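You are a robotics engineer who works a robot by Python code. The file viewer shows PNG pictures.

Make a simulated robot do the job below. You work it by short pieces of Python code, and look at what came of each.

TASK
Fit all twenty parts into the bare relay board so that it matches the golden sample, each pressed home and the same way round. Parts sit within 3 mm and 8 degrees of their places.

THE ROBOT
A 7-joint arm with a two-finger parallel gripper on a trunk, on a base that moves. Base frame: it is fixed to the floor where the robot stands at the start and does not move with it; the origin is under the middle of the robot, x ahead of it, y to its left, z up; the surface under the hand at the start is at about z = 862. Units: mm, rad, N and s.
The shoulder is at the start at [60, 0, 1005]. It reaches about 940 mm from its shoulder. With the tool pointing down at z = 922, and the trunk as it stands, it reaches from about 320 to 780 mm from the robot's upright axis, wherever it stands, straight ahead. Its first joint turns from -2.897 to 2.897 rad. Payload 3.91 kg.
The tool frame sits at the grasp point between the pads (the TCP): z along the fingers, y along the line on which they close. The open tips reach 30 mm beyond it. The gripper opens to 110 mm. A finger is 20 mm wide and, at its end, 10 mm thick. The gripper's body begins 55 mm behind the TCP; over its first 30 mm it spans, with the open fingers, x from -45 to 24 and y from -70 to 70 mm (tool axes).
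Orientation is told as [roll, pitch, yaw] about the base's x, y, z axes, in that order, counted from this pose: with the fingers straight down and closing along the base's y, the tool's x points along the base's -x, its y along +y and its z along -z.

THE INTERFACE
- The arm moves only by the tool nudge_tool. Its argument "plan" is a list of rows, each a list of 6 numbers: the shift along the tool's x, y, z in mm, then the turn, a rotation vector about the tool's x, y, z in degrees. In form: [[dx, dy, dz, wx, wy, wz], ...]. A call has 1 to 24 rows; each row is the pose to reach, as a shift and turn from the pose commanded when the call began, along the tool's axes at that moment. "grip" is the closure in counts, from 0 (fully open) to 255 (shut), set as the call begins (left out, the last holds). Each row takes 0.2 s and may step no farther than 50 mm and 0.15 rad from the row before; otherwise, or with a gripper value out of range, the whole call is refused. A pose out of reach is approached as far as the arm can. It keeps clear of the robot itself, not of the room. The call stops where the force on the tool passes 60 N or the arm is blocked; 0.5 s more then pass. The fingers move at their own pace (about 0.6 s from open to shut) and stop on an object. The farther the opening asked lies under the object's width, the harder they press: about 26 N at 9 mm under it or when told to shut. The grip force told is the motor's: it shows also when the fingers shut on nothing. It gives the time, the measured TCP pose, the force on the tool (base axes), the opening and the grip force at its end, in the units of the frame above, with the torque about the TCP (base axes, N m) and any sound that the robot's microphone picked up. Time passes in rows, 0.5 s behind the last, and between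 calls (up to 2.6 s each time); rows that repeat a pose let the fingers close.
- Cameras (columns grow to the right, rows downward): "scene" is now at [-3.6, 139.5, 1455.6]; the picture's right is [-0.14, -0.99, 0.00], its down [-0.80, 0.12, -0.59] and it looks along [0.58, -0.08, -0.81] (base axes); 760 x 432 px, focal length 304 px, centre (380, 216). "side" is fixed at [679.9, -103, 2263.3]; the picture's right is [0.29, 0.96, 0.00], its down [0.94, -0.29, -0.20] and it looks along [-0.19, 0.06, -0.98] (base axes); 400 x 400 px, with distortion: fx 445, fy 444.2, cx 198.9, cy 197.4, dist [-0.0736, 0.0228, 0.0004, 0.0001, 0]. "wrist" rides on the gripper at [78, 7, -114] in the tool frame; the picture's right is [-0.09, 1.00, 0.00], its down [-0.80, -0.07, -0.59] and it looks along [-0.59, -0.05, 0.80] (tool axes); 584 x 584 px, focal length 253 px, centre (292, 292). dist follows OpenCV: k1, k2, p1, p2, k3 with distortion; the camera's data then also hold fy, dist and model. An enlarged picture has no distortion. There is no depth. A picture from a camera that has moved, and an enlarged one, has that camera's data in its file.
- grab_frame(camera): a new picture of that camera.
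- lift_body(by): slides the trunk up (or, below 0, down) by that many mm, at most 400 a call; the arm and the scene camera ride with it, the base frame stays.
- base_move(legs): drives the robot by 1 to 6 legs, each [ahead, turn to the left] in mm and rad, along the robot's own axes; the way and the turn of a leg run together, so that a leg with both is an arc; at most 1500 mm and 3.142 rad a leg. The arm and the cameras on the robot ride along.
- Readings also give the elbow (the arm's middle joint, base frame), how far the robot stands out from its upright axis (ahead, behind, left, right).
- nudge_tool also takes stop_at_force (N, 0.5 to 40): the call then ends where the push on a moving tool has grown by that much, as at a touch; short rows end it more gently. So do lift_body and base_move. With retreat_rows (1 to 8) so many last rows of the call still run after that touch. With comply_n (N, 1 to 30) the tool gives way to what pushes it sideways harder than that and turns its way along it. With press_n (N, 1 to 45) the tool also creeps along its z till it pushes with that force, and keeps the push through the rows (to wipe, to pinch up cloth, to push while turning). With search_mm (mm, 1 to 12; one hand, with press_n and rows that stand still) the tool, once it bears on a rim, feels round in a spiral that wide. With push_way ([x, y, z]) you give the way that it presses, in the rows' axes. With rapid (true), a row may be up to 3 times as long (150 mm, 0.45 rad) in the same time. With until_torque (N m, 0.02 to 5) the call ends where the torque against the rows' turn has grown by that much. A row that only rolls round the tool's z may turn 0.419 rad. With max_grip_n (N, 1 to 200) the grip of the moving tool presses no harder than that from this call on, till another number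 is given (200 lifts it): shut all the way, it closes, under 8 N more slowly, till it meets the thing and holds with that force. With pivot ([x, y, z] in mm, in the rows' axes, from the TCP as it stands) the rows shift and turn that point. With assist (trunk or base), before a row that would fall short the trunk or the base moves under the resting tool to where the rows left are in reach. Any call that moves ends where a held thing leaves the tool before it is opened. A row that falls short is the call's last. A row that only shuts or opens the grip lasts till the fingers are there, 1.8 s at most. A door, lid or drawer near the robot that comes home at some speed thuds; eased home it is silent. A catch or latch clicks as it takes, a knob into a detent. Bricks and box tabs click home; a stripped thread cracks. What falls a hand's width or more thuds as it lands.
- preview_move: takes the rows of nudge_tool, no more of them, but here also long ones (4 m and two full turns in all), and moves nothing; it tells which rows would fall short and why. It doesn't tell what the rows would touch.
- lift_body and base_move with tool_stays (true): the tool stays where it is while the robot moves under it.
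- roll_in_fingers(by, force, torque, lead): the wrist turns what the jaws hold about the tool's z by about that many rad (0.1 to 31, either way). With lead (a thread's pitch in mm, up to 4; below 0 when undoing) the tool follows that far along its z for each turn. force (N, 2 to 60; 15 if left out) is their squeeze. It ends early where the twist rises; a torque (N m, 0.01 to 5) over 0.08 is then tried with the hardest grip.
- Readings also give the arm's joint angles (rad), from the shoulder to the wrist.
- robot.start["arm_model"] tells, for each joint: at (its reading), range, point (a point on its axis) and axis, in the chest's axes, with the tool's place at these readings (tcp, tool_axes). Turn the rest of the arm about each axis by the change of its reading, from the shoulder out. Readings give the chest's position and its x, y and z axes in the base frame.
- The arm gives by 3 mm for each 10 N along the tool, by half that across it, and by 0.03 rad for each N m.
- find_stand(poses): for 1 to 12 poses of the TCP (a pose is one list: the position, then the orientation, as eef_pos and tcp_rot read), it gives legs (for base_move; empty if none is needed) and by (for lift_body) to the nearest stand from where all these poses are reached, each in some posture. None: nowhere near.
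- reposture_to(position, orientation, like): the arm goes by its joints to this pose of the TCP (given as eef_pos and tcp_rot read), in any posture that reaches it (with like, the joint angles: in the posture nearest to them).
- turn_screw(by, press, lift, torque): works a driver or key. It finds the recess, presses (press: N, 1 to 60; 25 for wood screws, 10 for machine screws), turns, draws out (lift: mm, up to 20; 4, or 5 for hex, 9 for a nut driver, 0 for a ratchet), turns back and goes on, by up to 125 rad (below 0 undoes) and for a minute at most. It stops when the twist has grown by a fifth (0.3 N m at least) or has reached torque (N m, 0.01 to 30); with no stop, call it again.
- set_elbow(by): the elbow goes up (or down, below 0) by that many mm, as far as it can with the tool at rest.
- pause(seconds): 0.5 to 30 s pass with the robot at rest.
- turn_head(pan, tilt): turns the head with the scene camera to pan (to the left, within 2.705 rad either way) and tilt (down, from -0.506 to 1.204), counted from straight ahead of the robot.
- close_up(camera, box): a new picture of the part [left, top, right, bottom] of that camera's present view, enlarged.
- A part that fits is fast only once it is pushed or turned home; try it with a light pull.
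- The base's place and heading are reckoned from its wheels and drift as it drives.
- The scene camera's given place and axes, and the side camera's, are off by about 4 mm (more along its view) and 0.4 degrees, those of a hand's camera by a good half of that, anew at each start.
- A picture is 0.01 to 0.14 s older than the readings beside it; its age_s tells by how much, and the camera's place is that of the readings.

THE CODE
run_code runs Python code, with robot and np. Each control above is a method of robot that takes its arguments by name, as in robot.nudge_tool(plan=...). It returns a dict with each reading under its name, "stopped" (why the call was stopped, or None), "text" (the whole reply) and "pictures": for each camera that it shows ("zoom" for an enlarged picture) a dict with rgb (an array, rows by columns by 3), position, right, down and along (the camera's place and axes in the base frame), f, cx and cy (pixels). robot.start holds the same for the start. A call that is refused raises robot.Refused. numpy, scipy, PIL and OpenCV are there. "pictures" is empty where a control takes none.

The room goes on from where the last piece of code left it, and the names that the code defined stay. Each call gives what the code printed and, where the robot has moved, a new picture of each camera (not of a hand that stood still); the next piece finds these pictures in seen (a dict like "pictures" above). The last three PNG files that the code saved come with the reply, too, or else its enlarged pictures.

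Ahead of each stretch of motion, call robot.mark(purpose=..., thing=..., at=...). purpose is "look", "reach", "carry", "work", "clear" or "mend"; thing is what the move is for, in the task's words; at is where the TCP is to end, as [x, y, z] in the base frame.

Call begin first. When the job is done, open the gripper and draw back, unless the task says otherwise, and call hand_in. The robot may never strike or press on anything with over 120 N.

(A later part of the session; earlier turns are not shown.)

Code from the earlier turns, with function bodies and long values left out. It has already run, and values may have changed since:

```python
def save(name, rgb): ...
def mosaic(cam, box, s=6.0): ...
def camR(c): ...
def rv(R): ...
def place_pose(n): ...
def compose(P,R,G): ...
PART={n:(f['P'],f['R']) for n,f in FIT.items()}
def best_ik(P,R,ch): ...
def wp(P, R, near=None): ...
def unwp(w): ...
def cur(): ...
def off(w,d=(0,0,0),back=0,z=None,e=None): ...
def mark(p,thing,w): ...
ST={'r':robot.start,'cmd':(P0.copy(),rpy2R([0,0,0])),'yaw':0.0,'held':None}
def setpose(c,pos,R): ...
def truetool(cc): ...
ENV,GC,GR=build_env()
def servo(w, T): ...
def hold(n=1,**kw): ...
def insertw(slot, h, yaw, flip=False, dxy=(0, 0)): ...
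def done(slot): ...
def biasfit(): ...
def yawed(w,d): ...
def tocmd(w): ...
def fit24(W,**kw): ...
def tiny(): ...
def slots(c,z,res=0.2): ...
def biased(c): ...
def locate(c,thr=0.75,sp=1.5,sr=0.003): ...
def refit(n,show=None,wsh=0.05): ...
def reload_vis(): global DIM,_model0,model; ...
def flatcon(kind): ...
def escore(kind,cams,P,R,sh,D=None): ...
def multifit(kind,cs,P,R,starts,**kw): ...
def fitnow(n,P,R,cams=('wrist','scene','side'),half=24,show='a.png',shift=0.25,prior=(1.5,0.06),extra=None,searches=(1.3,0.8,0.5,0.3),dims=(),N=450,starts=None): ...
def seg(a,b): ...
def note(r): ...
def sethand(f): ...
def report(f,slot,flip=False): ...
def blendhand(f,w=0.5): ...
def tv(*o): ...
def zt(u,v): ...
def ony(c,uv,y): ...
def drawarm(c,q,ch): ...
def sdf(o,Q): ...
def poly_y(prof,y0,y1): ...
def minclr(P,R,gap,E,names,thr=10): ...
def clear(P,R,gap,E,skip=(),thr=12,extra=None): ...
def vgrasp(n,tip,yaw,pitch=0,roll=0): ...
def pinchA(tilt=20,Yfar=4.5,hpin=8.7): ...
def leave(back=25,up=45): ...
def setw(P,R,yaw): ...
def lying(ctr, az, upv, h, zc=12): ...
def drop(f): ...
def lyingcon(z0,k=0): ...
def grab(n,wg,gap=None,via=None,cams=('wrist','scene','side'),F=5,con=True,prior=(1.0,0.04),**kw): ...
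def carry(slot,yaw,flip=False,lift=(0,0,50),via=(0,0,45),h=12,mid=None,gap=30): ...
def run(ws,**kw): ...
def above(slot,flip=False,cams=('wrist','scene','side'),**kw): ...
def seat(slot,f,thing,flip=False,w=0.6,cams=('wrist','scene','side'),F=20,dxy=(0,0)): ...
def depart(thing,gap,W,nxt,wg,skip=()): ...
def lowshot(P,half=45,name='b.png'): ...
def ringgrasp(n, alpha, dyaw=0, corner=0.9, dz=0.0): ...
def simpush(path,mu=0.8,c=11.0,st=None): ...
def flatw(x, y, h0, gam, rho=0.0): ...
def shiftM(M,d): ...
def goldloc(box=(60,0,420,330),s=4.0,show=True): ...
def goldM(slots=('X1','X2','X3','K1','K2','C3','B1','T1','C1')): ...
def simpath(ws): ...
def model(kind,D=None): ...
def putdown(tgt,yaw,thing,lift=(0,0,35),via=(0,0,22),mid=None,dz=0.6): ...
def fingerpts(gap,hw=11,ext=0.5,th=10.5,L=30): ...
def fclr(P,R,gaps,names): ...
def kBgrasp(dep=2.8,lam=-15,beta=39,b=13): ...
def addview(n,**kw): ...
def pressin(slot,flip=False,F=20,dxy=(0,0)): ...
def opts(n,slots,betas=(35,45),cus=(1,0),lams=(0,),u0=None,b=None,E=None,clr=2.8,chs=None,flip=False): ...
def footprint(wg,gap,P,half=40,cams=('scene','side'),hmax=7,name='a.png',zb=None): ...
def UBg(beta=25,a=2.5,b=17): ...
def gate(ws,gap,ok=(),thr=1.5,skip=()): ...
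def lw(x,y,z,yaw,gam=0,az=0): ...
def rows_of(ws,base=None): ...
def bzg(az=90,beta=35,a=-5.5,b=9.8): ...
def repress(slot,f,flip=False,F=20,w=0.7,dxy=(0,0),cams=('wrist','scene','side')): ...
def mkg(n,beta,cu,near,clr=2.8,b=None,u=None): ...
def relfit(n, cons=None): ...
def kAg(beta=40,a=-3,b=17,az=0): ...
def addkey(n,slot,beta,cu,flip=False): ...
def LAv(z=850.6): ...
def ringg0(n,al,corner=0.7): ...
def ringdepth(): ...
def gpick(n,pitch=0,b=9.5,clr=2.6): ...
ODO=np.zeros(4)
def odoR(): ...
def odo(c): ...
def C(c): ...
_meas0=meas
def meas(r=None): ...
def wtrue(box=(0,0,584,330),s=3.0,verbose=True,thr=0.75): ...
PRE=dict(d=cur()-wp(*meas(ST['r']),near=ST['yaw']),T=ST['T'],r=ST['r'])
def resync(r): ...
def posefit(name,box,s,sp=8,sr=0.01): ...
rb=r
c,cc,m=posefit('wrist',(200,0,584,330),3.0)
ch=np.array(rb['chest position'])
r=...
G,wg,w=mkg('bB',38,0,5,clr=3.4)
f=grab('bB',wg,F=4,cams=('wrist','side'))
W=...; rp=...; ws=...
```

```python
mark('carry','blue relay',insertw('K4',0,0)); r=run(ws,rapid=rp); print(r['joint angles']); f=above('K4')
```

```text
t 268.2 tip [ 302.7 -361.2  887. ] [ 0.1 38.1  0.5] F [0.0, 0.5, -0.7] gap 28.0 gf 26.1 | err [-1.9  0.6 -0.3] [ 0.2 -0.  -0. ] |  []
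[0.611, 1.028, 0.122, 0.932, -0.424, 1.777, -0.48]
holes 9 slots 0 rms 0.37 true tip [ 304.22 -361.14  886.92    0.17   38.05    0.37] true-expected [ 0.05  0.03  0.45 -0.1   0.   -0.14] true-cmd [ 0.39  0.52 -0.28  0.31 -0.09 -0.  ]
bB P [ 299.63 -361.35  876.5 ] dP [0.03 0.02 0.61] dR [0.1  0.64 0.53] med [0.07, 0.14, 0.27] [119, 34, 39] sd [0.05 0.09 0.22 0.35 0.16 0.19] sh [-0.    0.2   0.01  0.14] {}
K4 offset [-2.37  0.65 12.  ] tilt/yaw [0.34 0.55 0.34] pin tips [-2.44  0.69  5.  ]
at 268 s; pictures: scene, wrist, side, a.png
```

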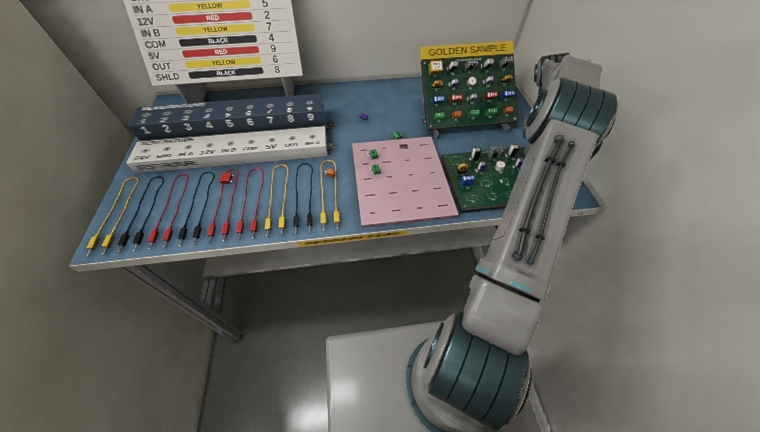

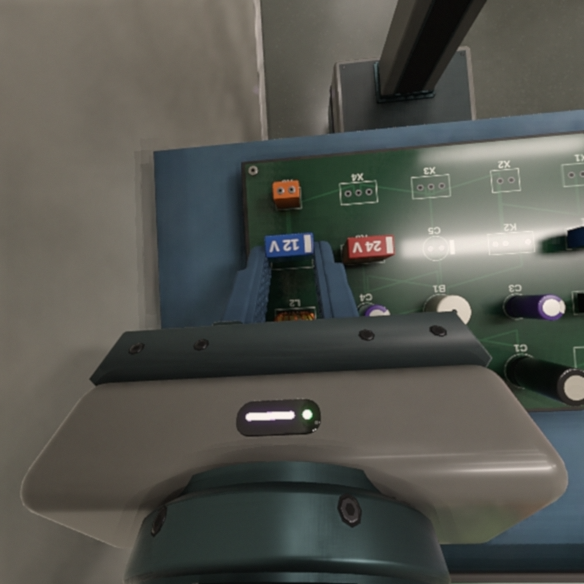

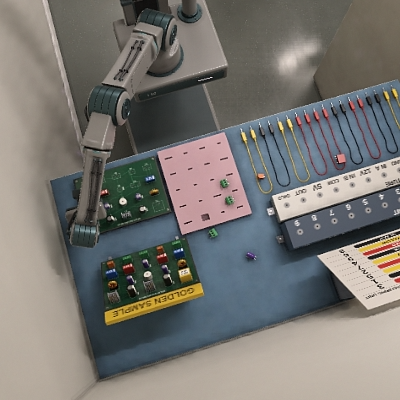

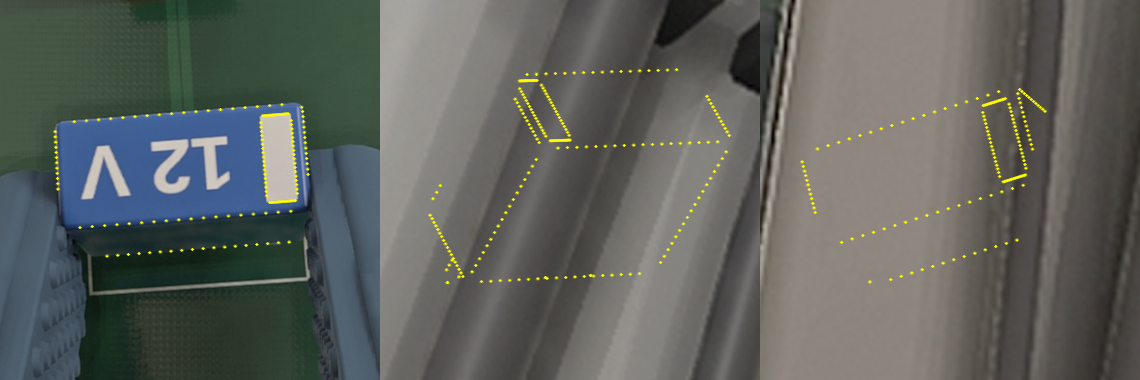

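```python
f=above('K4',cams=('wrist',)); f=seat('K4',f,'blue relay',w=0.6,cams=('wrist',))
```

```text
holes 9 slots 0 rms 0.37 true tip [ 304.22 -361.14  886.92    0.17   38.05    0.36] true-expected [ 0.05  0.03  0.45 -0.1   0.   -0.14] true-cmd [ 0.39  0.51 -0.27  0.3  -0.09 -0.  ]
bB P [ 299.66 -361.31  876.77] dP [0.05 0.07 0.87] dR [0.19 0.69 0.52] med [0.08] [119] sd [0.06 0.1  0.28 0.39 0.16 0.19] sh [] {}
K4 offset [-2.34  0.69 12.27] tilt/yaw [0.43 0.61 0.33] pin tips [-2.41  0.75  5.27]
t 271.9 tip [ 305.7 -361.9  876.4] [-0.5 37.8 -0.2] F [-0.8, 2.4, 1.6] gap 28.0 gf 25.2 | err [ 0.7  0.3 10.8] [ 0.1 -0.1 -0.3] | stopped in row 15: the force on the tool changed by as much as was asked; the commanded pose now lies on the row's line, as far along as the tool got ['heard: snap']
holes 8 slots 0 rms 0.35 true tip [ 307.34 -361.85  875.4    -0.4    38.     -0.25] true-expected [-0.41 -0.84  0.8  -0.03  0.03 -0.02] true-cmd [ 1.6   0.43 -0.98  0.18  0.19 -0.22]
bB P [ 302.44 -362.07  865.47] dP [-0.33  0.03  0.57] dR [0.13 1.5  0.16] med [0.05] [119] sd [0.06 0.1  0.3  0.41 0.13 0.17] sh [] {}
K4 offset [ 0.44 -0.07  0.97] tilt/yaw [0.04 1.77 0.01] pin tips [ 0.22 -0.06 -6.03]
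at 272 s; pictures: scene, wrist, side, a.png
```

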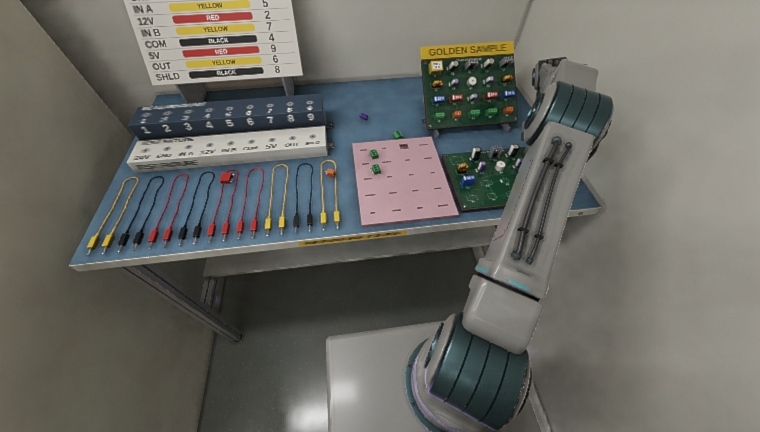

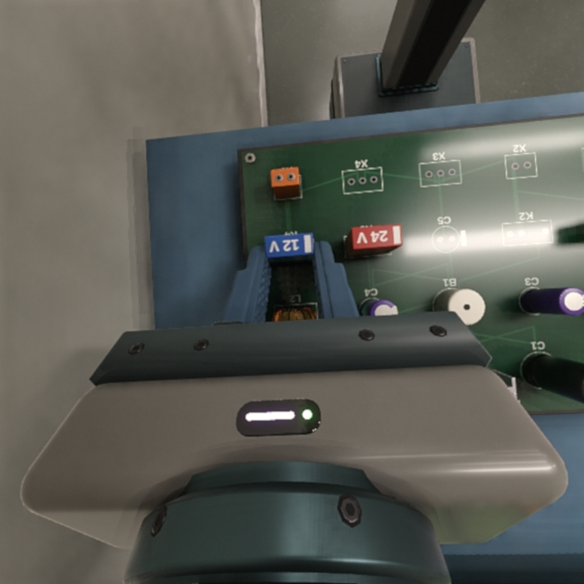

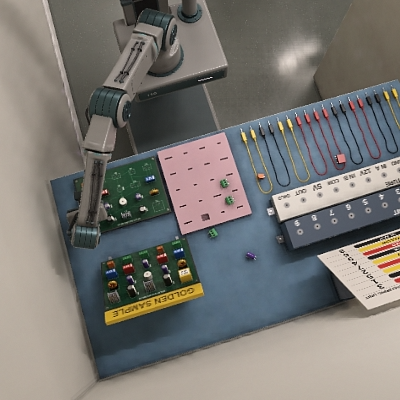

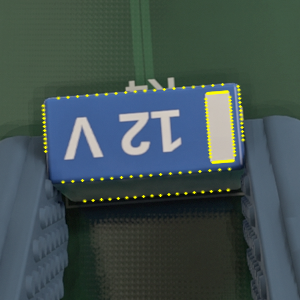

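```python
done('K4')
G,wg,w=mkg('g3',36,1,-80,clr=3.2,b=9.5); Pi,Ri=compose(*place_pose('X4'),G); print(wg,fclr(*unwp(wg),(w,w+6),('foam',)),clear(*unwp(wg),w+7,ENV,skip=('g3',),thr=20),best_ik(*unwp(wg),ch)[0],clear(Pi,Ri,w+5,ENV,thr=12),best_ik(Pi,Ri,ch)[0])
c=cur(); a=off(c,(0,0,22),back=10)
W=[a,off(a,(3,25,32)),lw(350,-80,945,-45,42,-45),tocmd(off(wg,(-3,-14,52))),tocmd(off(wg,(0,0,22)))]
ws,rp=fit24(W)
if gate(ws,33,ok=('K4','board'),thr=3):
    mark('clear','blue relay',a); r=hold(1,gap=33.5)
    mark('reach','green terminal',wg); r=run(ws,rapid=rp); wtrue(); f=fitnow('g3',*PART['g3'],half=24,N=380,prior=(1.5,0.05),extra=lyingcon(867.05),starts=[(0,0,0)]); PART['g3']=(f['P'],f['R'])
```

```text
[383.36  70.89 871.42   0.88  54.43 -79.05] {'foam': np.float64(1.7479904568389202)} {'fing/table': 13.0, 'fing/foam': 1.8, 'fing/g2': 18.7} 0.8579352371052951 {'fing/board': 2.7} 0.3751718213511368
15 {'fing/K4': (1.8, 0)} (0.1, 4, 6) every row is in reach
t 272.5 tip [ 302.4 -362.2  875. ] [-0.5 37.8 -0.2] F [-0.3, 0.1, 0.2] gap 33.8 gf 0.0 | err [-3.3 -0.  -1.4] [ 0.1 -0.1 -0.3] |  ['mean force: [-0.2, 0.85, 0.52]']
  (resync position)
t 276.0 tip [385.1  72.2 893.6] [  1.1  54.3 -78.7] F [0.4, -0.2, -0.3] gap 33.8 gf 0.0 | err [4.4 1.4 0.5] [-0.1 -0.2  0.2] |  []
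  (resync position)
holes 0 slots 5 rms 0.05 true tip [387.98  71.9  893.28   1.21  54.24 -78.75] true-expected [ 1.21  0.13 -1.36  0.02 -0.01 -0.02] true-cmd [ 2.87 -0.35 -0.37  0.33 -0.19  0.3 ]
g3 P [381.4   79.42 867.07] dP [-0.31 -0.85  0.02] dR [-0.74  0.1   0.06] med [0.08, 0.09, 0.09] [414, 332, 394] sd [0.02 0.06 0.13 0.09 0.15 0.12] sh [0.08 0.1  0.01 0.1 ] {}
at 276 s; pictures: scene, wrist, side, a.png
```

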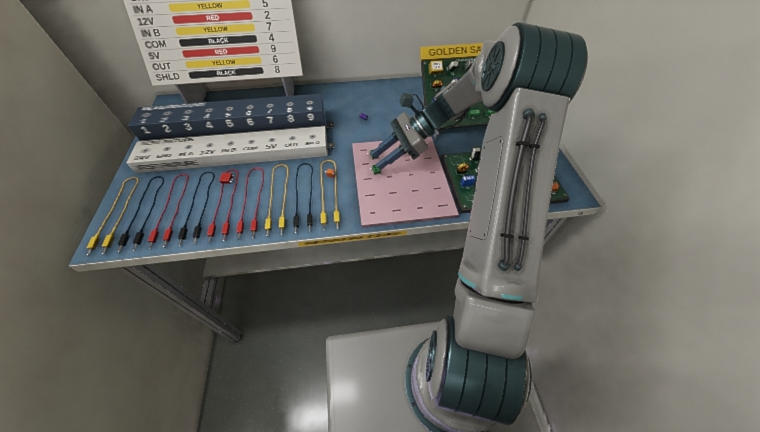

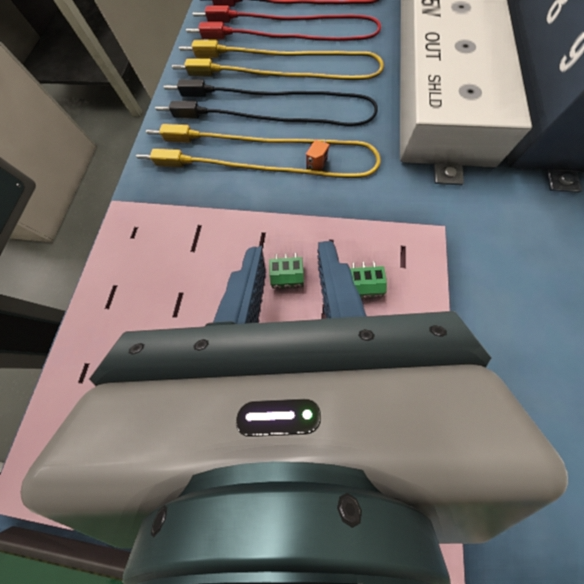

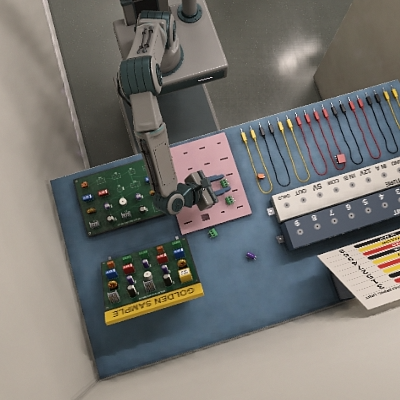

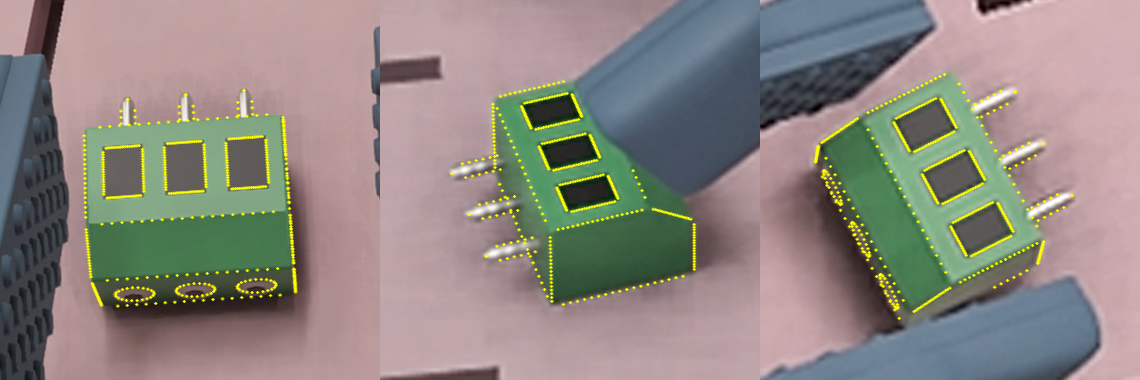

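```python
G,wg,w=mkg('g3',36,1,-80,clr=3.2,b=9.5); wc=servo(wg,ST['T']); f=grab('g3',wg,via=off(wc,(0,0,15)),F=4)
if f:
    w1=insertw('X4',12,0); print(w1,clear(*unwp(insertw('X4',0,0)),30,ENV,thr=12))
    W=[off(cur(),(0,0,48)),lw(320,-140,935,-35,25,-110),tocmd(off(w1,(-2,10,42))),tocmd(w1)]
    ws,rp=fit24(W)
    if gate(ws,24,ok=('foam',),thr=3):
        mark('carry','green terminal',insertw('X4',0,0)); r=run(ws,rapid=rp); print(r['joint angles']); f=above('X4')
```

```text
t 277.8 tip [377.8  68.  870.4] [  0.1  53.9 -79.8] F [0.4, -0.4, 0.6] gap 33.8 gf 0.1 | err [-2.4 -2.5 -1.5] [ 0.   0.  -0.1] |  []
  (resync position)
t 278.4 tip [377.9  68.1 870.4] [  0.1  53.9 -79.8] F [0.0, 0.4, 0.2] gap 23.7 gf 26.4 | err [0.1 0.1 0. ] [-0.   0.1 -0.1] |  ['mean force: [-0.15, -0.35, 0.55]']
holes 0 slots 7 rms 0.09 true tip [381.19  68.36 870.52   0.12  53.93 -79.59] true-expected [ 0.48 -1.59  0.62 -0.01 -0.01 -0.06] true-cmd [ 3.38  0.4   0.09 -0.03  0.02  0.02]
g3 P [379.84  79.45 866.43] dP [-1.56  0.03 -0.64] dR [-0.52  0.2  -0.32] med [0.2, 0.11, 0.12] [186, 281, 227] sd [0.07 0.1  0.2  0.13 0.21 0.21] sh [0.64 0.21 0.15 0.89] {}
in hand [ 3.26  0.66 41.42] [-0.52  0.2  -0.32]
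[ 253.06 -310.6   887.71   -0.41  -35.32    0.31] {'fing/board': 4.4}
19 {'held/foam': (5.9, 0)} (0.39, 18, 4) every row is in reach
t 282.7 tip [ 252.  -309.8  891.9] [ -0.2 -35.4   0. ] F [0.6, -0.2, 0.7] gap 23.7 gf 26.2 | err [-1.   1.   2.1] [ 0.2 -0.1 -0.2] |  []
[1.278, 0.382, 0.443, 2.183, 1.004, 0.363, -1.798]
holes 17 slots 0 rms 0.56 true tip [ 253.27 -309.99  889.71   -0.08  -35.22   -0.16] true-expected [-0.62  0.78 -0.12  0.06  0.05 -0.03] true-cmd [ 0.74  0.41 -0.95  0.33  0.09 -0.47]
g3 P [ 256.41 -310.26  878.92] dP [-0.78 -0.9   0.42] dR [-0.2   1.13  0.37] med [0.08, 0.04, 0.13] [299, 3, 150] sd [0.17 0.03 0.08 0.15 0.26 0.21] sh [-0.05 -0.02  0.13  0.1 ] {}
X4 offset [-0.59 -0.26 14.42] tilt/yaw [0.07 1.23 0.09] pin tips [-0.74 -0.25  7.42]
at 283 s; pictures: scene, wrist, side, a.png
```

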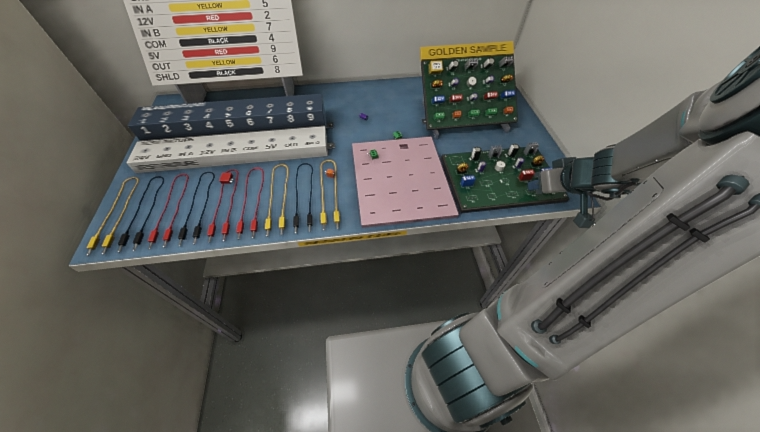

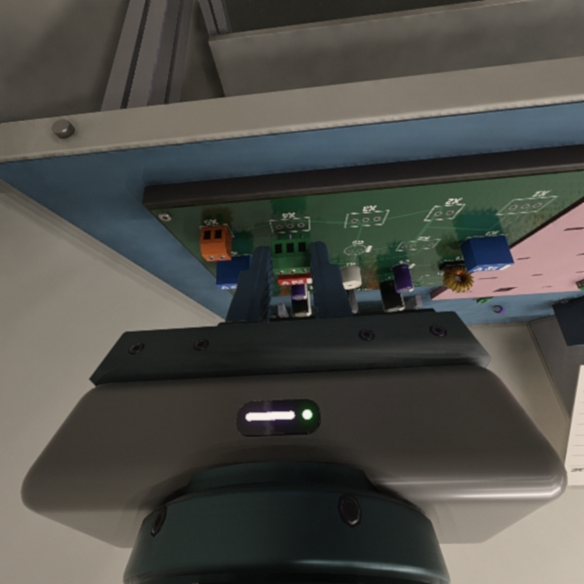

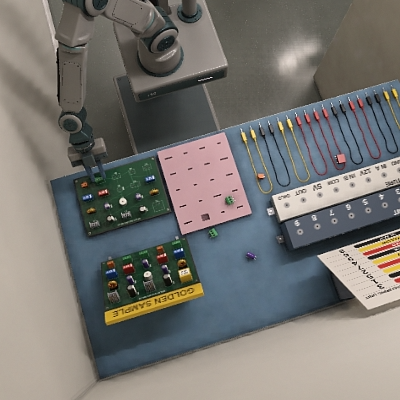

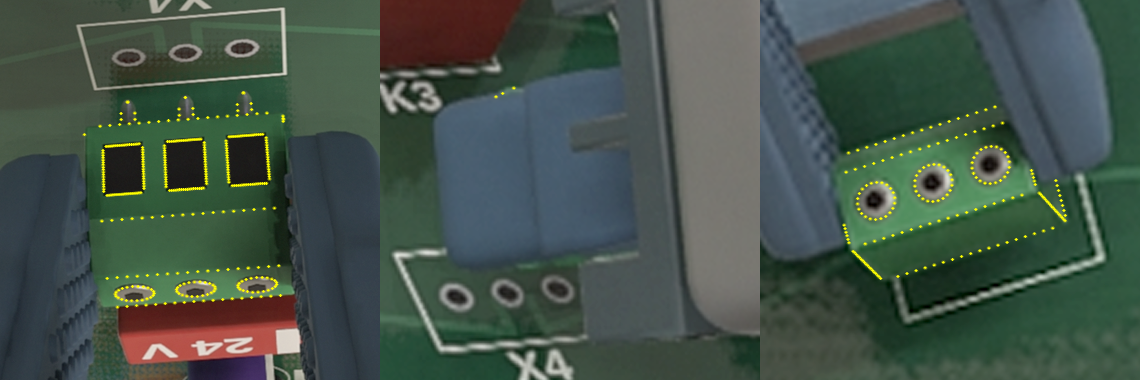

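```python
print(ST['r']['elbow'],ST['r']['stands out'])
if ST['r']['stands out'][3]<440:
    f=above('X4',cams=('wrist','side')); f=seat('X4',f,'green terminal',w=0.9,cams=('wrist','side')); print(ST['r']['elbow'],ST['r']['stands out'])
```

```text
[-67.2, -159.4, 1343.6] [452.0, 250.0, 258.0, 367.0]
holes 17 slots 0 rms 0.57 true tip [ 253.26 -309.99  889.72   -0.08  -35.22   -0.16] true-expected [-0.63  0.78 -0.11  0.06  0.05 -0.03] true-cmd [ 0.73  0.41 -0.95  0.33  0.1  -0.47]
g3 P [ 256.19 -310.25  879.  ] dP [-1.   -0.89  0.49] dR [-0.18  1.39  0.38] med [0.07, 0.14] [299, 149] sd [0.18 0.03 0.09 0.14 0.26 0.21] sh [0.16 0.25] {}
X4 offset [-0.81 -0.25 14.5 ] tilt/yaw [0.08 1.48 0.09] pin tips [-0.99 -0.24  7.5 ]
t 286.1 tip [ 253.2 -311.2  876.5] [ -0.6 -37.2   0. ] F [-3.5, 0.4, 3.6] gap 23.7 gf 25.5 | err [-1.1 -0.8  9.9] [-0.  -0.5 -0.4] | stopped in row 15: the force on the tool changed by as much as was asked; the commanded pose now lies on the row's line, as far along as the tool got ['heard: snap']
holes 13 slots 0 rms 0.45 true tip [ 253.94 -309.7   875.09   -0.48  -37.12    0.12] true-expected [-0.38 -0.1   0.33  0.06  0.15  0.02] true-cmd [ 0.48  0.52 -1.42  0.05 -0.46 -0.22]
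g3 P [ 256.65 -310.04  864.61] dP [-0.67 -0.11  0.17] dR [-0.05  1.96 -0.35] med [0.05, 0.14] [290, 150] sd [0.18 0.03 0.08 0.16 0.22 0.21] sh [-0.    0.14] {}
X4 offset [-0.35 -0.04  0.11] tilt/yaw [-0.28  1.41 -0.25] pin tips [-0.52 -0.07 -6.89]
[-82.6, -186.4, 1333.8] [453.0, 250.0, 258.0, 366.0]
at 286 s; pictures: scene, wrist, side, a.png
```

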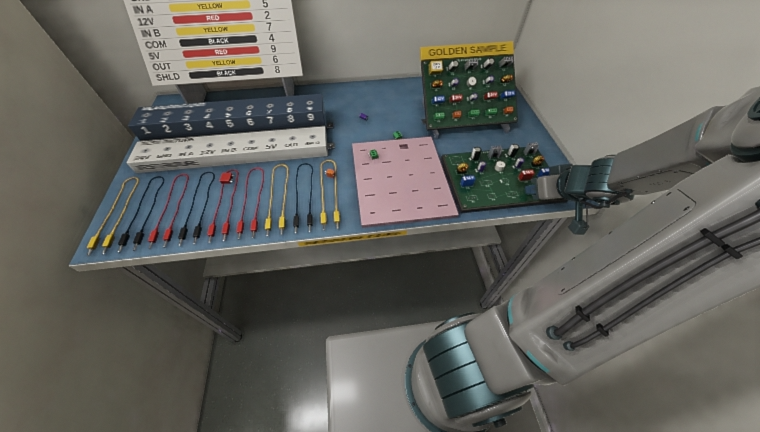

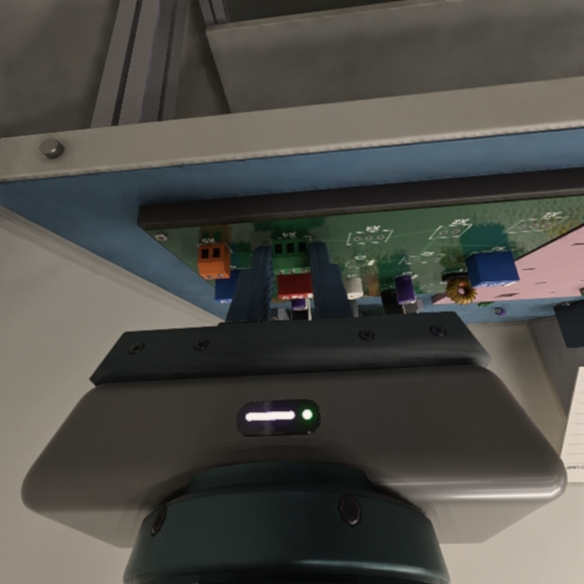

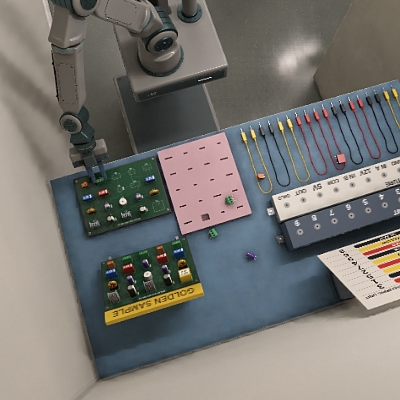

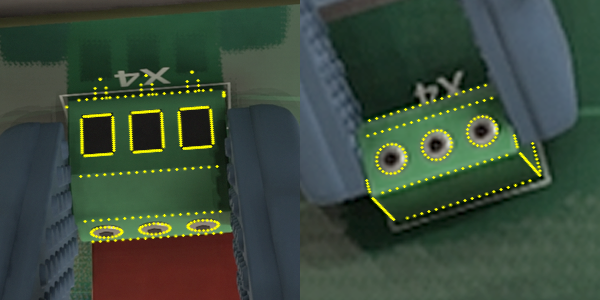

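```python
done('X4'); m=mosaic('scene',[180,200,560,360],2.5); m['name']='scene'; UND1=C(m); UND2=setpose(mosaic('wrist',[60,0,584,130],2.0),ST['wc']['position'],camR(ST['wc']))
for beta in(28,30,32):
    G,wg,w=mkg('g2',beta,1,-80,clr=3.2,b=9); Pi,Ri=compose(*place_pose('X1'),G); print(beta,wg,clear(*unwp(wg),w+7,ENV,skip=('g2',),thr=25),round(best_ik(*unwp(wg),ch)[0],2),clear(Pi,Ri,w+5,ENV,thr=12),[round(best_ik(Pi+[0,0,h],Ri,ch)[0],2) for h in(-10,0,50)])
G,wg,w=mkg('g2',29,1,-80,clr=3.2,b=9)
c=cur(); a=off(c,(0,0,20),back=12)
W=[a,off(a,(8,15,30)),lw(350,-110,940,-40,28,-105),tocmd(off(wg,(-6,-14,50))),tocmd(off(wg,(0,0,22)))]
ws,rp=fit24(W)
if gate(ws,31,ok=('X4','board'),thr=3):
    mark('clear','green terminal',a); r=hold(1,gap=31)
    mark('reach','green terminal',wg); r=run(ws,rapid=rp); wtrue(); f=fitnow('g2',*PART['g2'],half=24,N=380,prior=(1.5,0.05),extra=lyingcon(867.05),starts=[(0,0,0),(1.2,0,0),(-1.2,0,0)]); PART['g2']=(f['P'],f['R'])
save('b.png',UND1['rgb'])
```

```text
28 [442.01  69.25 872.2    1.39  62.2  -78.4 ] {'body/foam': 14.9, 'fing/table': 13.0, 'fing/foam': 1.8} 0.69 {'fing/board': 3.5} [np.float64(0.12), np.float64(0.13), np.float64(0.18)]
30 [442.01  69.25 872.03   1.31  60.2  -78.5 ] {'body/foam': 18.3, 'fing/table': 13.0, 'fing/foam': 1.8} 0.71 {'fing/board': 3.2} [np.float64(0.1), np.float64(0.11), np.float64(0.16)]
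32 [442.01  69.25 871.85   1.23  58.2  -78.59] {'body/foam': 21.7, 'fing/table': 13.0, 'fing/foam': 1.8} 0.73 {'fing/board': 2.8} [np.float64(0.08), np.float64(0.09), np.float64(0.13)]
20 {'fing/X4': (2.9, 0)} (0.37, 0, 4) every row is in reach
t 287.1 tip [ 253.3 -311.3  876.5] [ -0.6 -37.3   0.1] F [-1.0, -0.3, 0.7] gap 30.6 gf 0.1 | err [-0.4 -1.  -0.2] [-0.  -0.6 -0.2] |  ['mean force: [-0.23, 0.5, 0.21]']
t 291.5 tip [442.3  70.6 893.5] [  1.7  61.3 -78. ] F [0.4, 0.5, -0.8] gap 30.6 gf 0.1 | err [ 3.   1.1 -0.4] [ 0.1 -0.1  0.1] |  []
  (resync position)
holes 0 slots 6 rms 0.13 true tip [444.88  70.48 893.36   1.71  61.36 -78.16] true-expected [ 1.13 -0.05  0.05 -0.13  0.03 -0.11] true-cmd [ 2.55 -0.11 -0.09  0.36  0.16  0.29]
g2 P [440.07  78.26 867.13] dP [-0.38  0.14  0.08] dR [-0.44  0.37 -0.08] med [0.09, 0.1, 0.11] [388, 332, 379] sd [0.03 0.07 0.13 0.1  0.15 0.14] sh [ 0.06  0.01 -0.07  0.01] {}
at 292 s; pictures: scene, wrist, side, a.png, b.png
```

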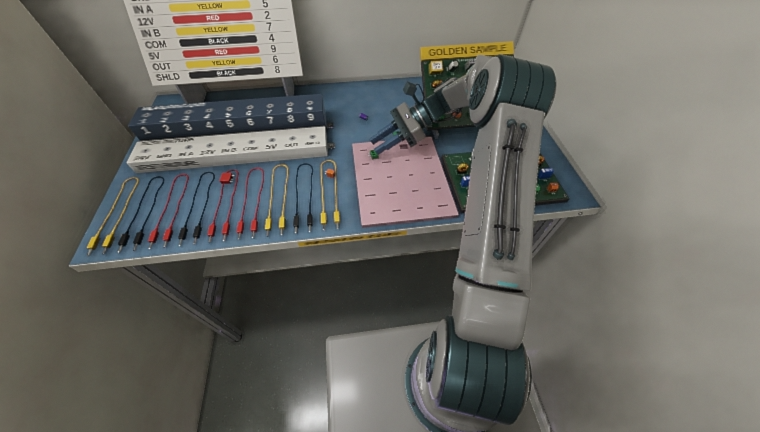

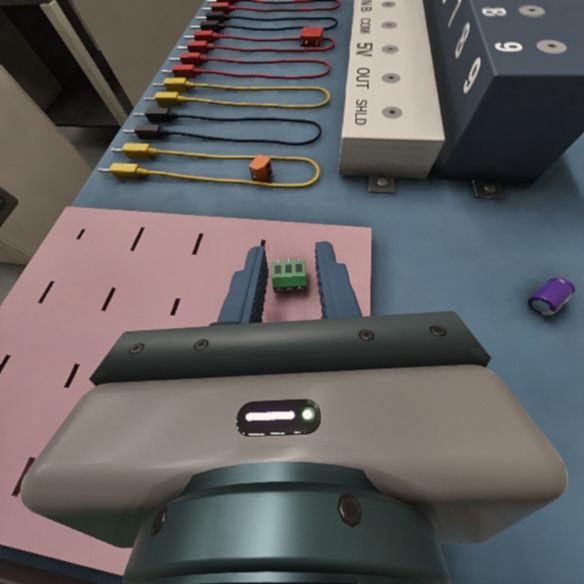

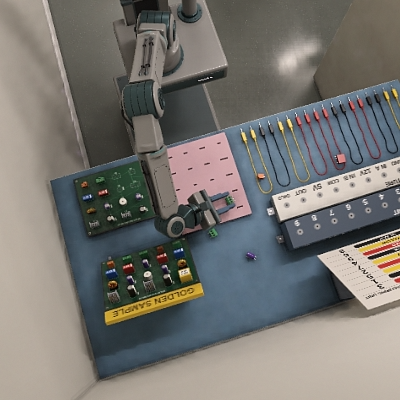

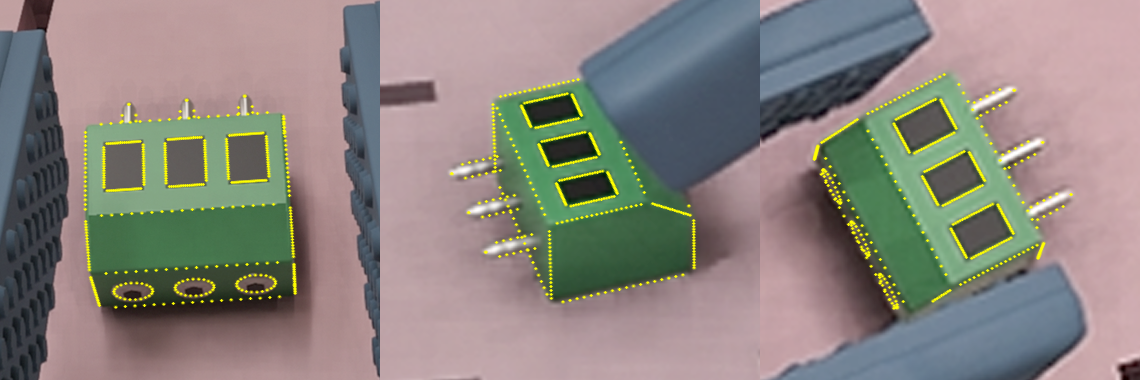

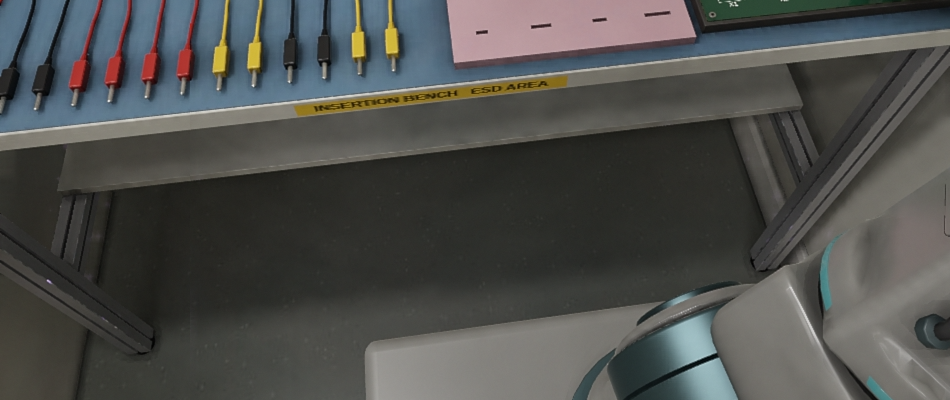

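```python
G,wg,w=mkg('g2',29,1,-80,clr=3.2,b=9); wc=servo(wg,ST['T']); f=grab('g2',wg,via=off(wc,(0,0,15)),F=4)
if f:
    w1=insertw('X1',12,0); print(w1,clear(*unwp(insertw('X1',0,0)),30,ENV,thr=12))
    W=[off(cur(),(0,0,48)),lw(340,-70,930,-38,28,-105),tocmd(off(w1,(2,4,42))),tocmd(w1)]
    ws,rp=fit24(W)
    if gate(ws,24,ok=('foam',),thr=3):
        mark('carry','green terminal',insertw('X1',0,0)); r=run(ws,rapid=rp); print(r['joint angles'],r['elbow']); f=above('X1')
```

```text
t 293.1 tip [437.4  67.  873.7] [  0.3  61.  -79.1] F [0.8, -0.5, 0.8] gap 30.6 gf 0.1 | err [-1.6 -2.6  1.2] [ 0.4 -0.   0.3] |  []
  (resync position)
t 293.7 tip [437.6  67.2 873.3] [  0.1  60.4 -79.5] F [0.0, -0.2, 0.2] gap 23.7 gf 25.9 | err [ 0.1  0.3 -0.1] [-0.3 -0.1  0.1] |  ['mean force: [-0.22, 0.25, 0.28]']
holes 0 slots 8 rms 0.09 true tip [440.84  67.69 872.78   0.12  60.49 -79.55] true-expected [ 0.83  0.74 -0.21 -0.03  0.07  0.03] true-cmd [ 3.32  0.75 -0.73  0.05 -0.18  0.09]
g2 P [438.69  78.13 867.06] dP [-1.38 -0.13 -0.06] dR [-1.08  0.08 -0.23] med [0.13, 0.11, 0.07] [290, 282, 317] sd [0.04 0.11 0.18 0.11 0.18 0.17] sh [ 0.03  0.1  -0.02  0.01] {}
in hand [ 0.27 -0.25 42.09] [-1.08  0.08 -0.23]
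[ 251.51 -153.7   887.28   -0.33  -28.29    0.29] {'fing/board': 5.1}
19 {} (0.14, 18, 4) every row is in reach
t 298.0 tip [ 250.1 -152.2  887.7] [ -0.1 -28.2   0.1] F [-0.5, -0.1, -0.7] gap 23.7 gf 25.3 | err [-1.2  1.6 -1.4] [ 0.2  0.  -0.1] |  []
[0.855, 0.168, 0.361, 2.438, 1.014, 0.204, -1.475] [-57.9, -64.9, 1374.6]
holes 12 slots 5 rms 0.59 true tip [ 250.74 -152.41  886.78   -0.02  -28.16    0.04] true-expected [ 1.76 -0.27 -0.47 -0.    0.22 -0.04] true-cmd [-0.1   0.85 -1.75  0.31  0.13 -0.25]
g2 P [ 255.93 -152.67  876.19] dP [-0.28 -0.01  0.2 ] dR [-0.35  0.78  0.02] med [0.1, None, 0.16] [288, 0, 157] sd [0.17 0.03 0.11 0.17 0.27 0.21] sh [0.   0.   0.12 0.31] {}
X1 offset [-1.07  1.33 11.69] tilt/yaw [-0.08  0.91 -0.08] pin tips [-1.18  1.32  4.69]
at 298 s; pictures: scene, wrist, side, a.png
```

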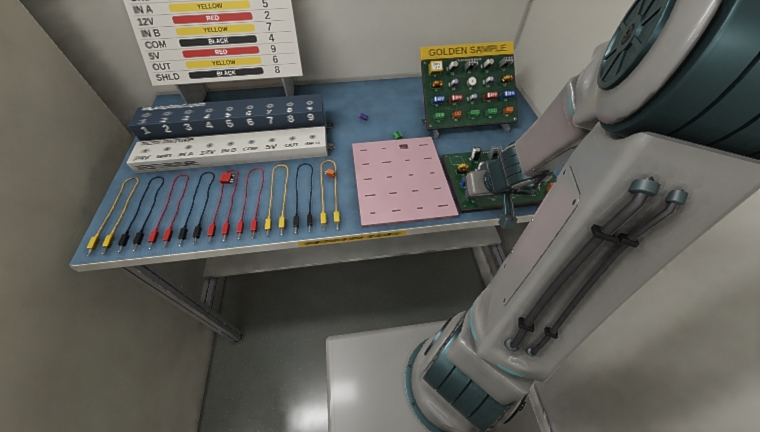

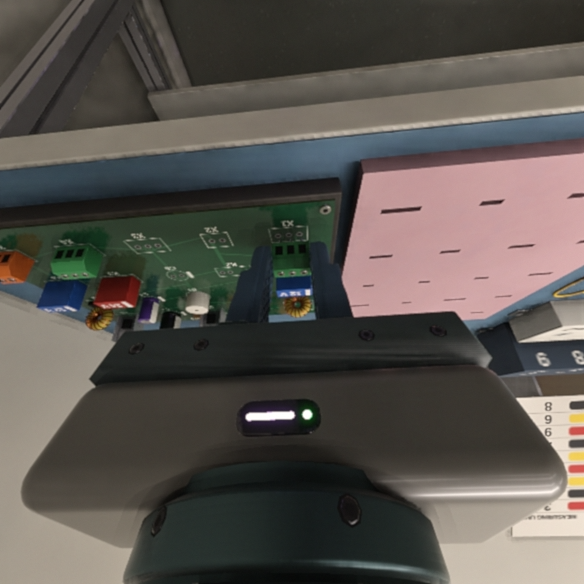

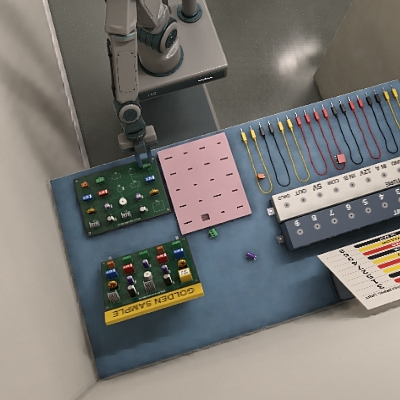

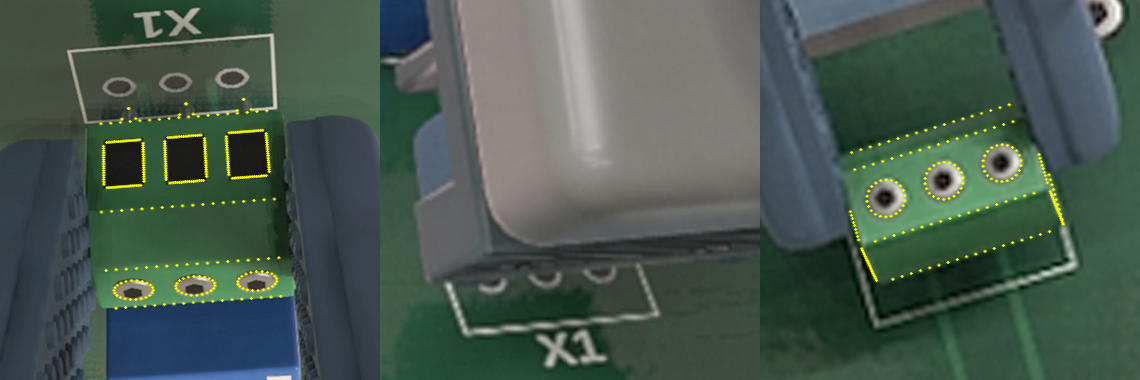

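```python
UND3=setpose(mosaic('wrist',[0,0,584,170],2.0),ST['wc']['position'],camR(ST['wc']))
f=seat('X1',f,'green terminal',w=0.35,cams=('wrist','side')); print(ST['r']['joint angles'])
```

```text
t 300.8 tip [ 252.7 -151.9  883.4] [ -0.4 -29.3   0.3] F [1.0, -0.4, 4.0] gap 23.7 gf 26.5 | err [-0.3  2.6 16.1] [ 0.1 -0.6 -0.1] | stopped in row 11: the force on the tool changed by as much as was asked; the commanded pose now lies on the row's line, as far along as the tool got []
holes 12 slots 5 rms 0.53 true tip [ 253.28 -152.77  881.87   -0.28  -29.19    0.3 ] true-expected [-0.21  0.56 -0.06  0.    0.1   0.03] true-cmd [ 1.62  1.8  -1.55  0.23 -0.5  -0.16]
g2 P [ 258.6  -153.09  871.46] dP [-0.25 -0.03  0.21] dR [-0.24  1.11 -0.12] med [0.06, 0.12] [287, 160] sd [0.17 0.03 0.11 0.16 0.22 0.21] sh [-0.05  0.17] {}
X1 offset [1.6  0.91 6.96] tilt/yaw [-0.31  0.48 -0.08] pin tips [ 1.54  0.87 -0.04]
[0.934, 0.19, 0.447, 2.447, 1.161, 0.169, -1.632]
at 301 s; pictures: scene, wrist, side, a.png
```

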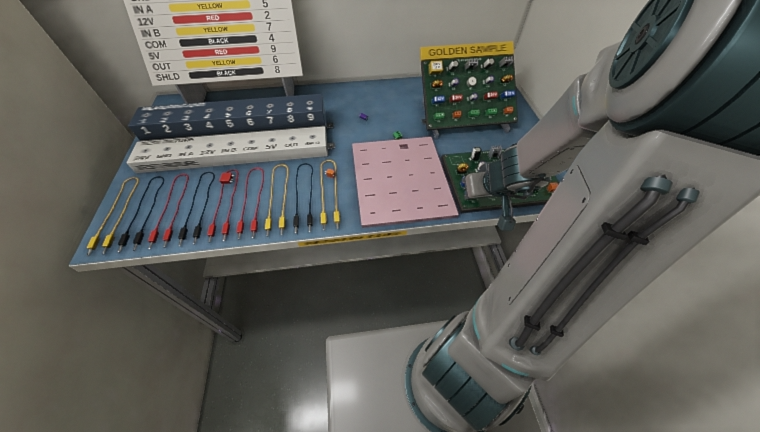

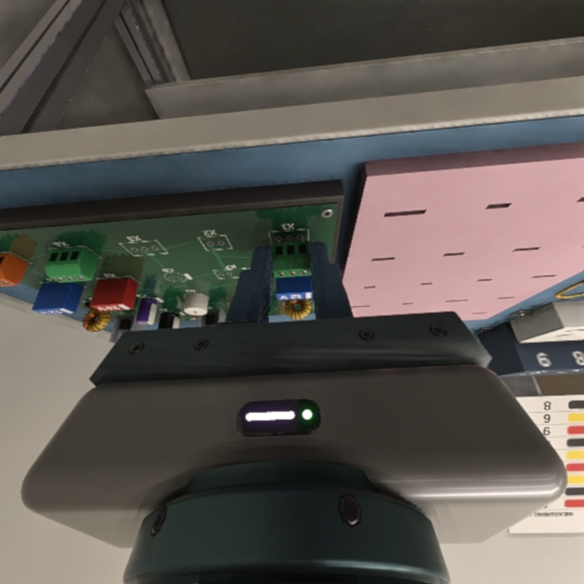

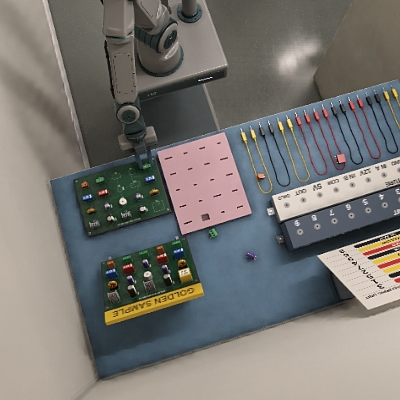

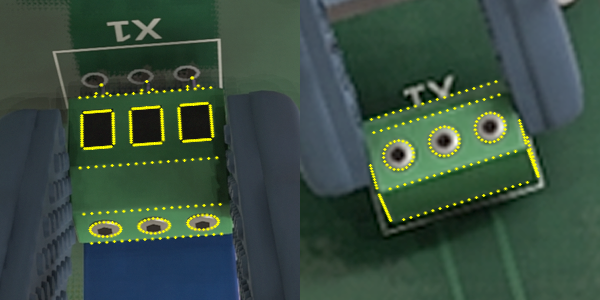

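```python
def align(slot,h=8.0,cams=('wrist','side'),flip=False,dxy=(0,0),up=0):
    w=servo(insertw(slot,h,ST['yaw'],flip,dxy),ST['T']); c=cur(); first=np.r_[0.7*c[:2]+0.3*w[:2],max(w[2],0.5*(c[2]+w[2]))+up,w[3:]]
    run([first,w]); return above(slot,flip,cams=cams,starts=[(0,0,0)])
mark('mend','green terminal',insertw('X1',0,0)); blendhand(f,0.3); f=align('X1',7.9,up=0.5)
```

```text
t 301.4 tip [ 251.8 -153.5  884.8] [ -0.3 -28.4   0.3] F [2.8, 0.4, 0.7] gap 23.7 gf 26.3 | err [1.8 2.  0.3] [ 0.  0. -0.] |  []
holes 12 slots 5 rms 0.63 true tip [ 252.49 -153.46  882.66   -0.35  -28.21    0.3 ] true-expected [ 1.17 -0.46  0.16 -0.15  0.19  0.06] true-cmd [ 2.55  2.06 -1.88 -0.01  0.19 -0.07]
g2 P [ 257.25 -153.86  872.13] dP [-0.55 -0.09  0.12] dR [-0.27  2.47 -0.03] med [0.11, 0.16] [290, 158] sd [0.17 0.03 0.11 0.17 0.26 0.23] sh [0.25 0.1 ] {}
X1 offset [0.25 0.14 7.63] tilt/yaw [-0.48  3.15 -0.05] pin tips [-0.14  0.08  0.65]
at 301 s; pictures: scene, wrist, side, a.png
```

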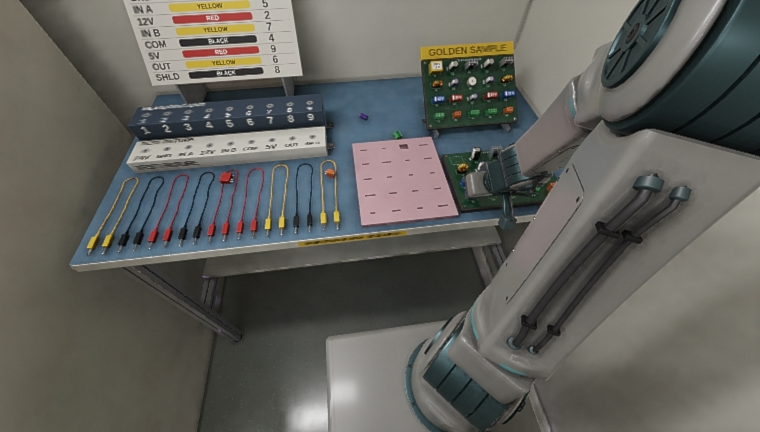

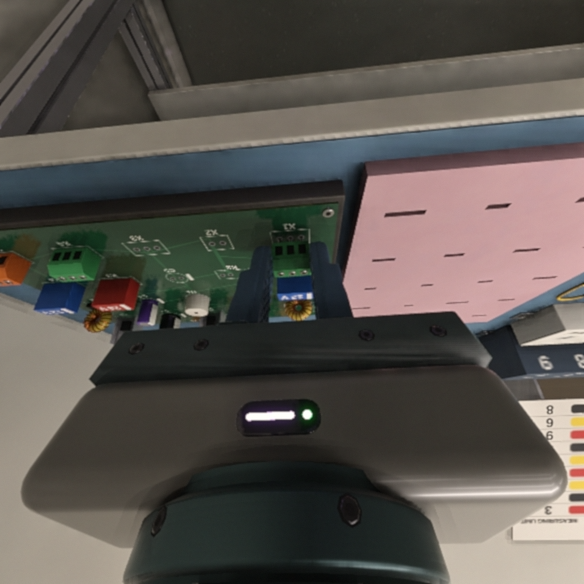

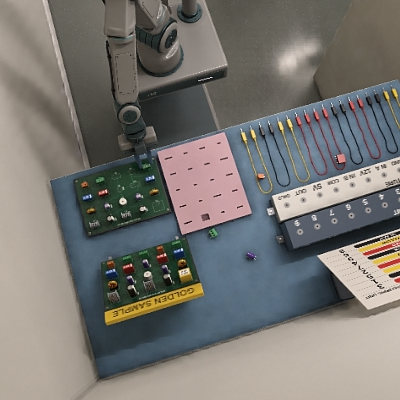

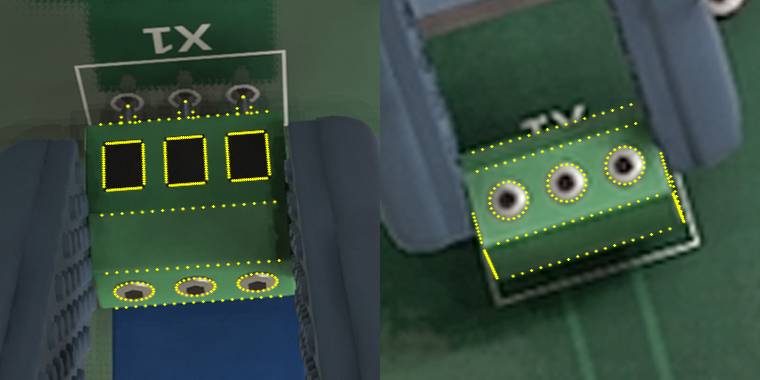

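```python
mark('work','green terminal',insertw('X1',0,0)); f=repress('X1',f,w=0.6,cams=('wrist','side'))
```

```text
[-0.86 -0.24  0.11  0.42 -2.17 -0.17]
t 304.4 tip [ 250.5 -154.8  875.6] [  0.  -31.1   0.5] F [-1.2, 2.1, 4.6] gap 23.7 gf 26.1 | err [0.1 1.  9.1] [-0.1 -0.5  0.3] | stopped in row 13: the force on the tool changed by as much as was asked; the commanded pose now lies on the row's line, as far along as the tool got ['heard: snap']
holes 9 slots 5 rms 0.58 true tip [ 251.61 -153.77  874.6     0.09  -31.12    0.41] true-expected [-0.52  0.69 -0.12  0.02  0.14 -0.02] true-cmd [ 1.93  1.99 -0.93  0.   -0.55  0.21]
g2 P [ 257.19 -153.97  864.3 ] dP [0.07 0.07 0.01] dR [ 0.39 -0.22  0.22] med [0.11, 0.16] [280, 156] sd [0.18 0.03 0.1  0.18 0.24 0.24] sh [0.31 0.04] {}
X1 offset [ 0.19  0.03 -0.2 ] tilt/yaw [ 0.41 -0.96  0.5 ] pin tips [ 0.31  0.08 -7.2 ]
at 304 s; pictures: scene, wrist, side, a.png
```

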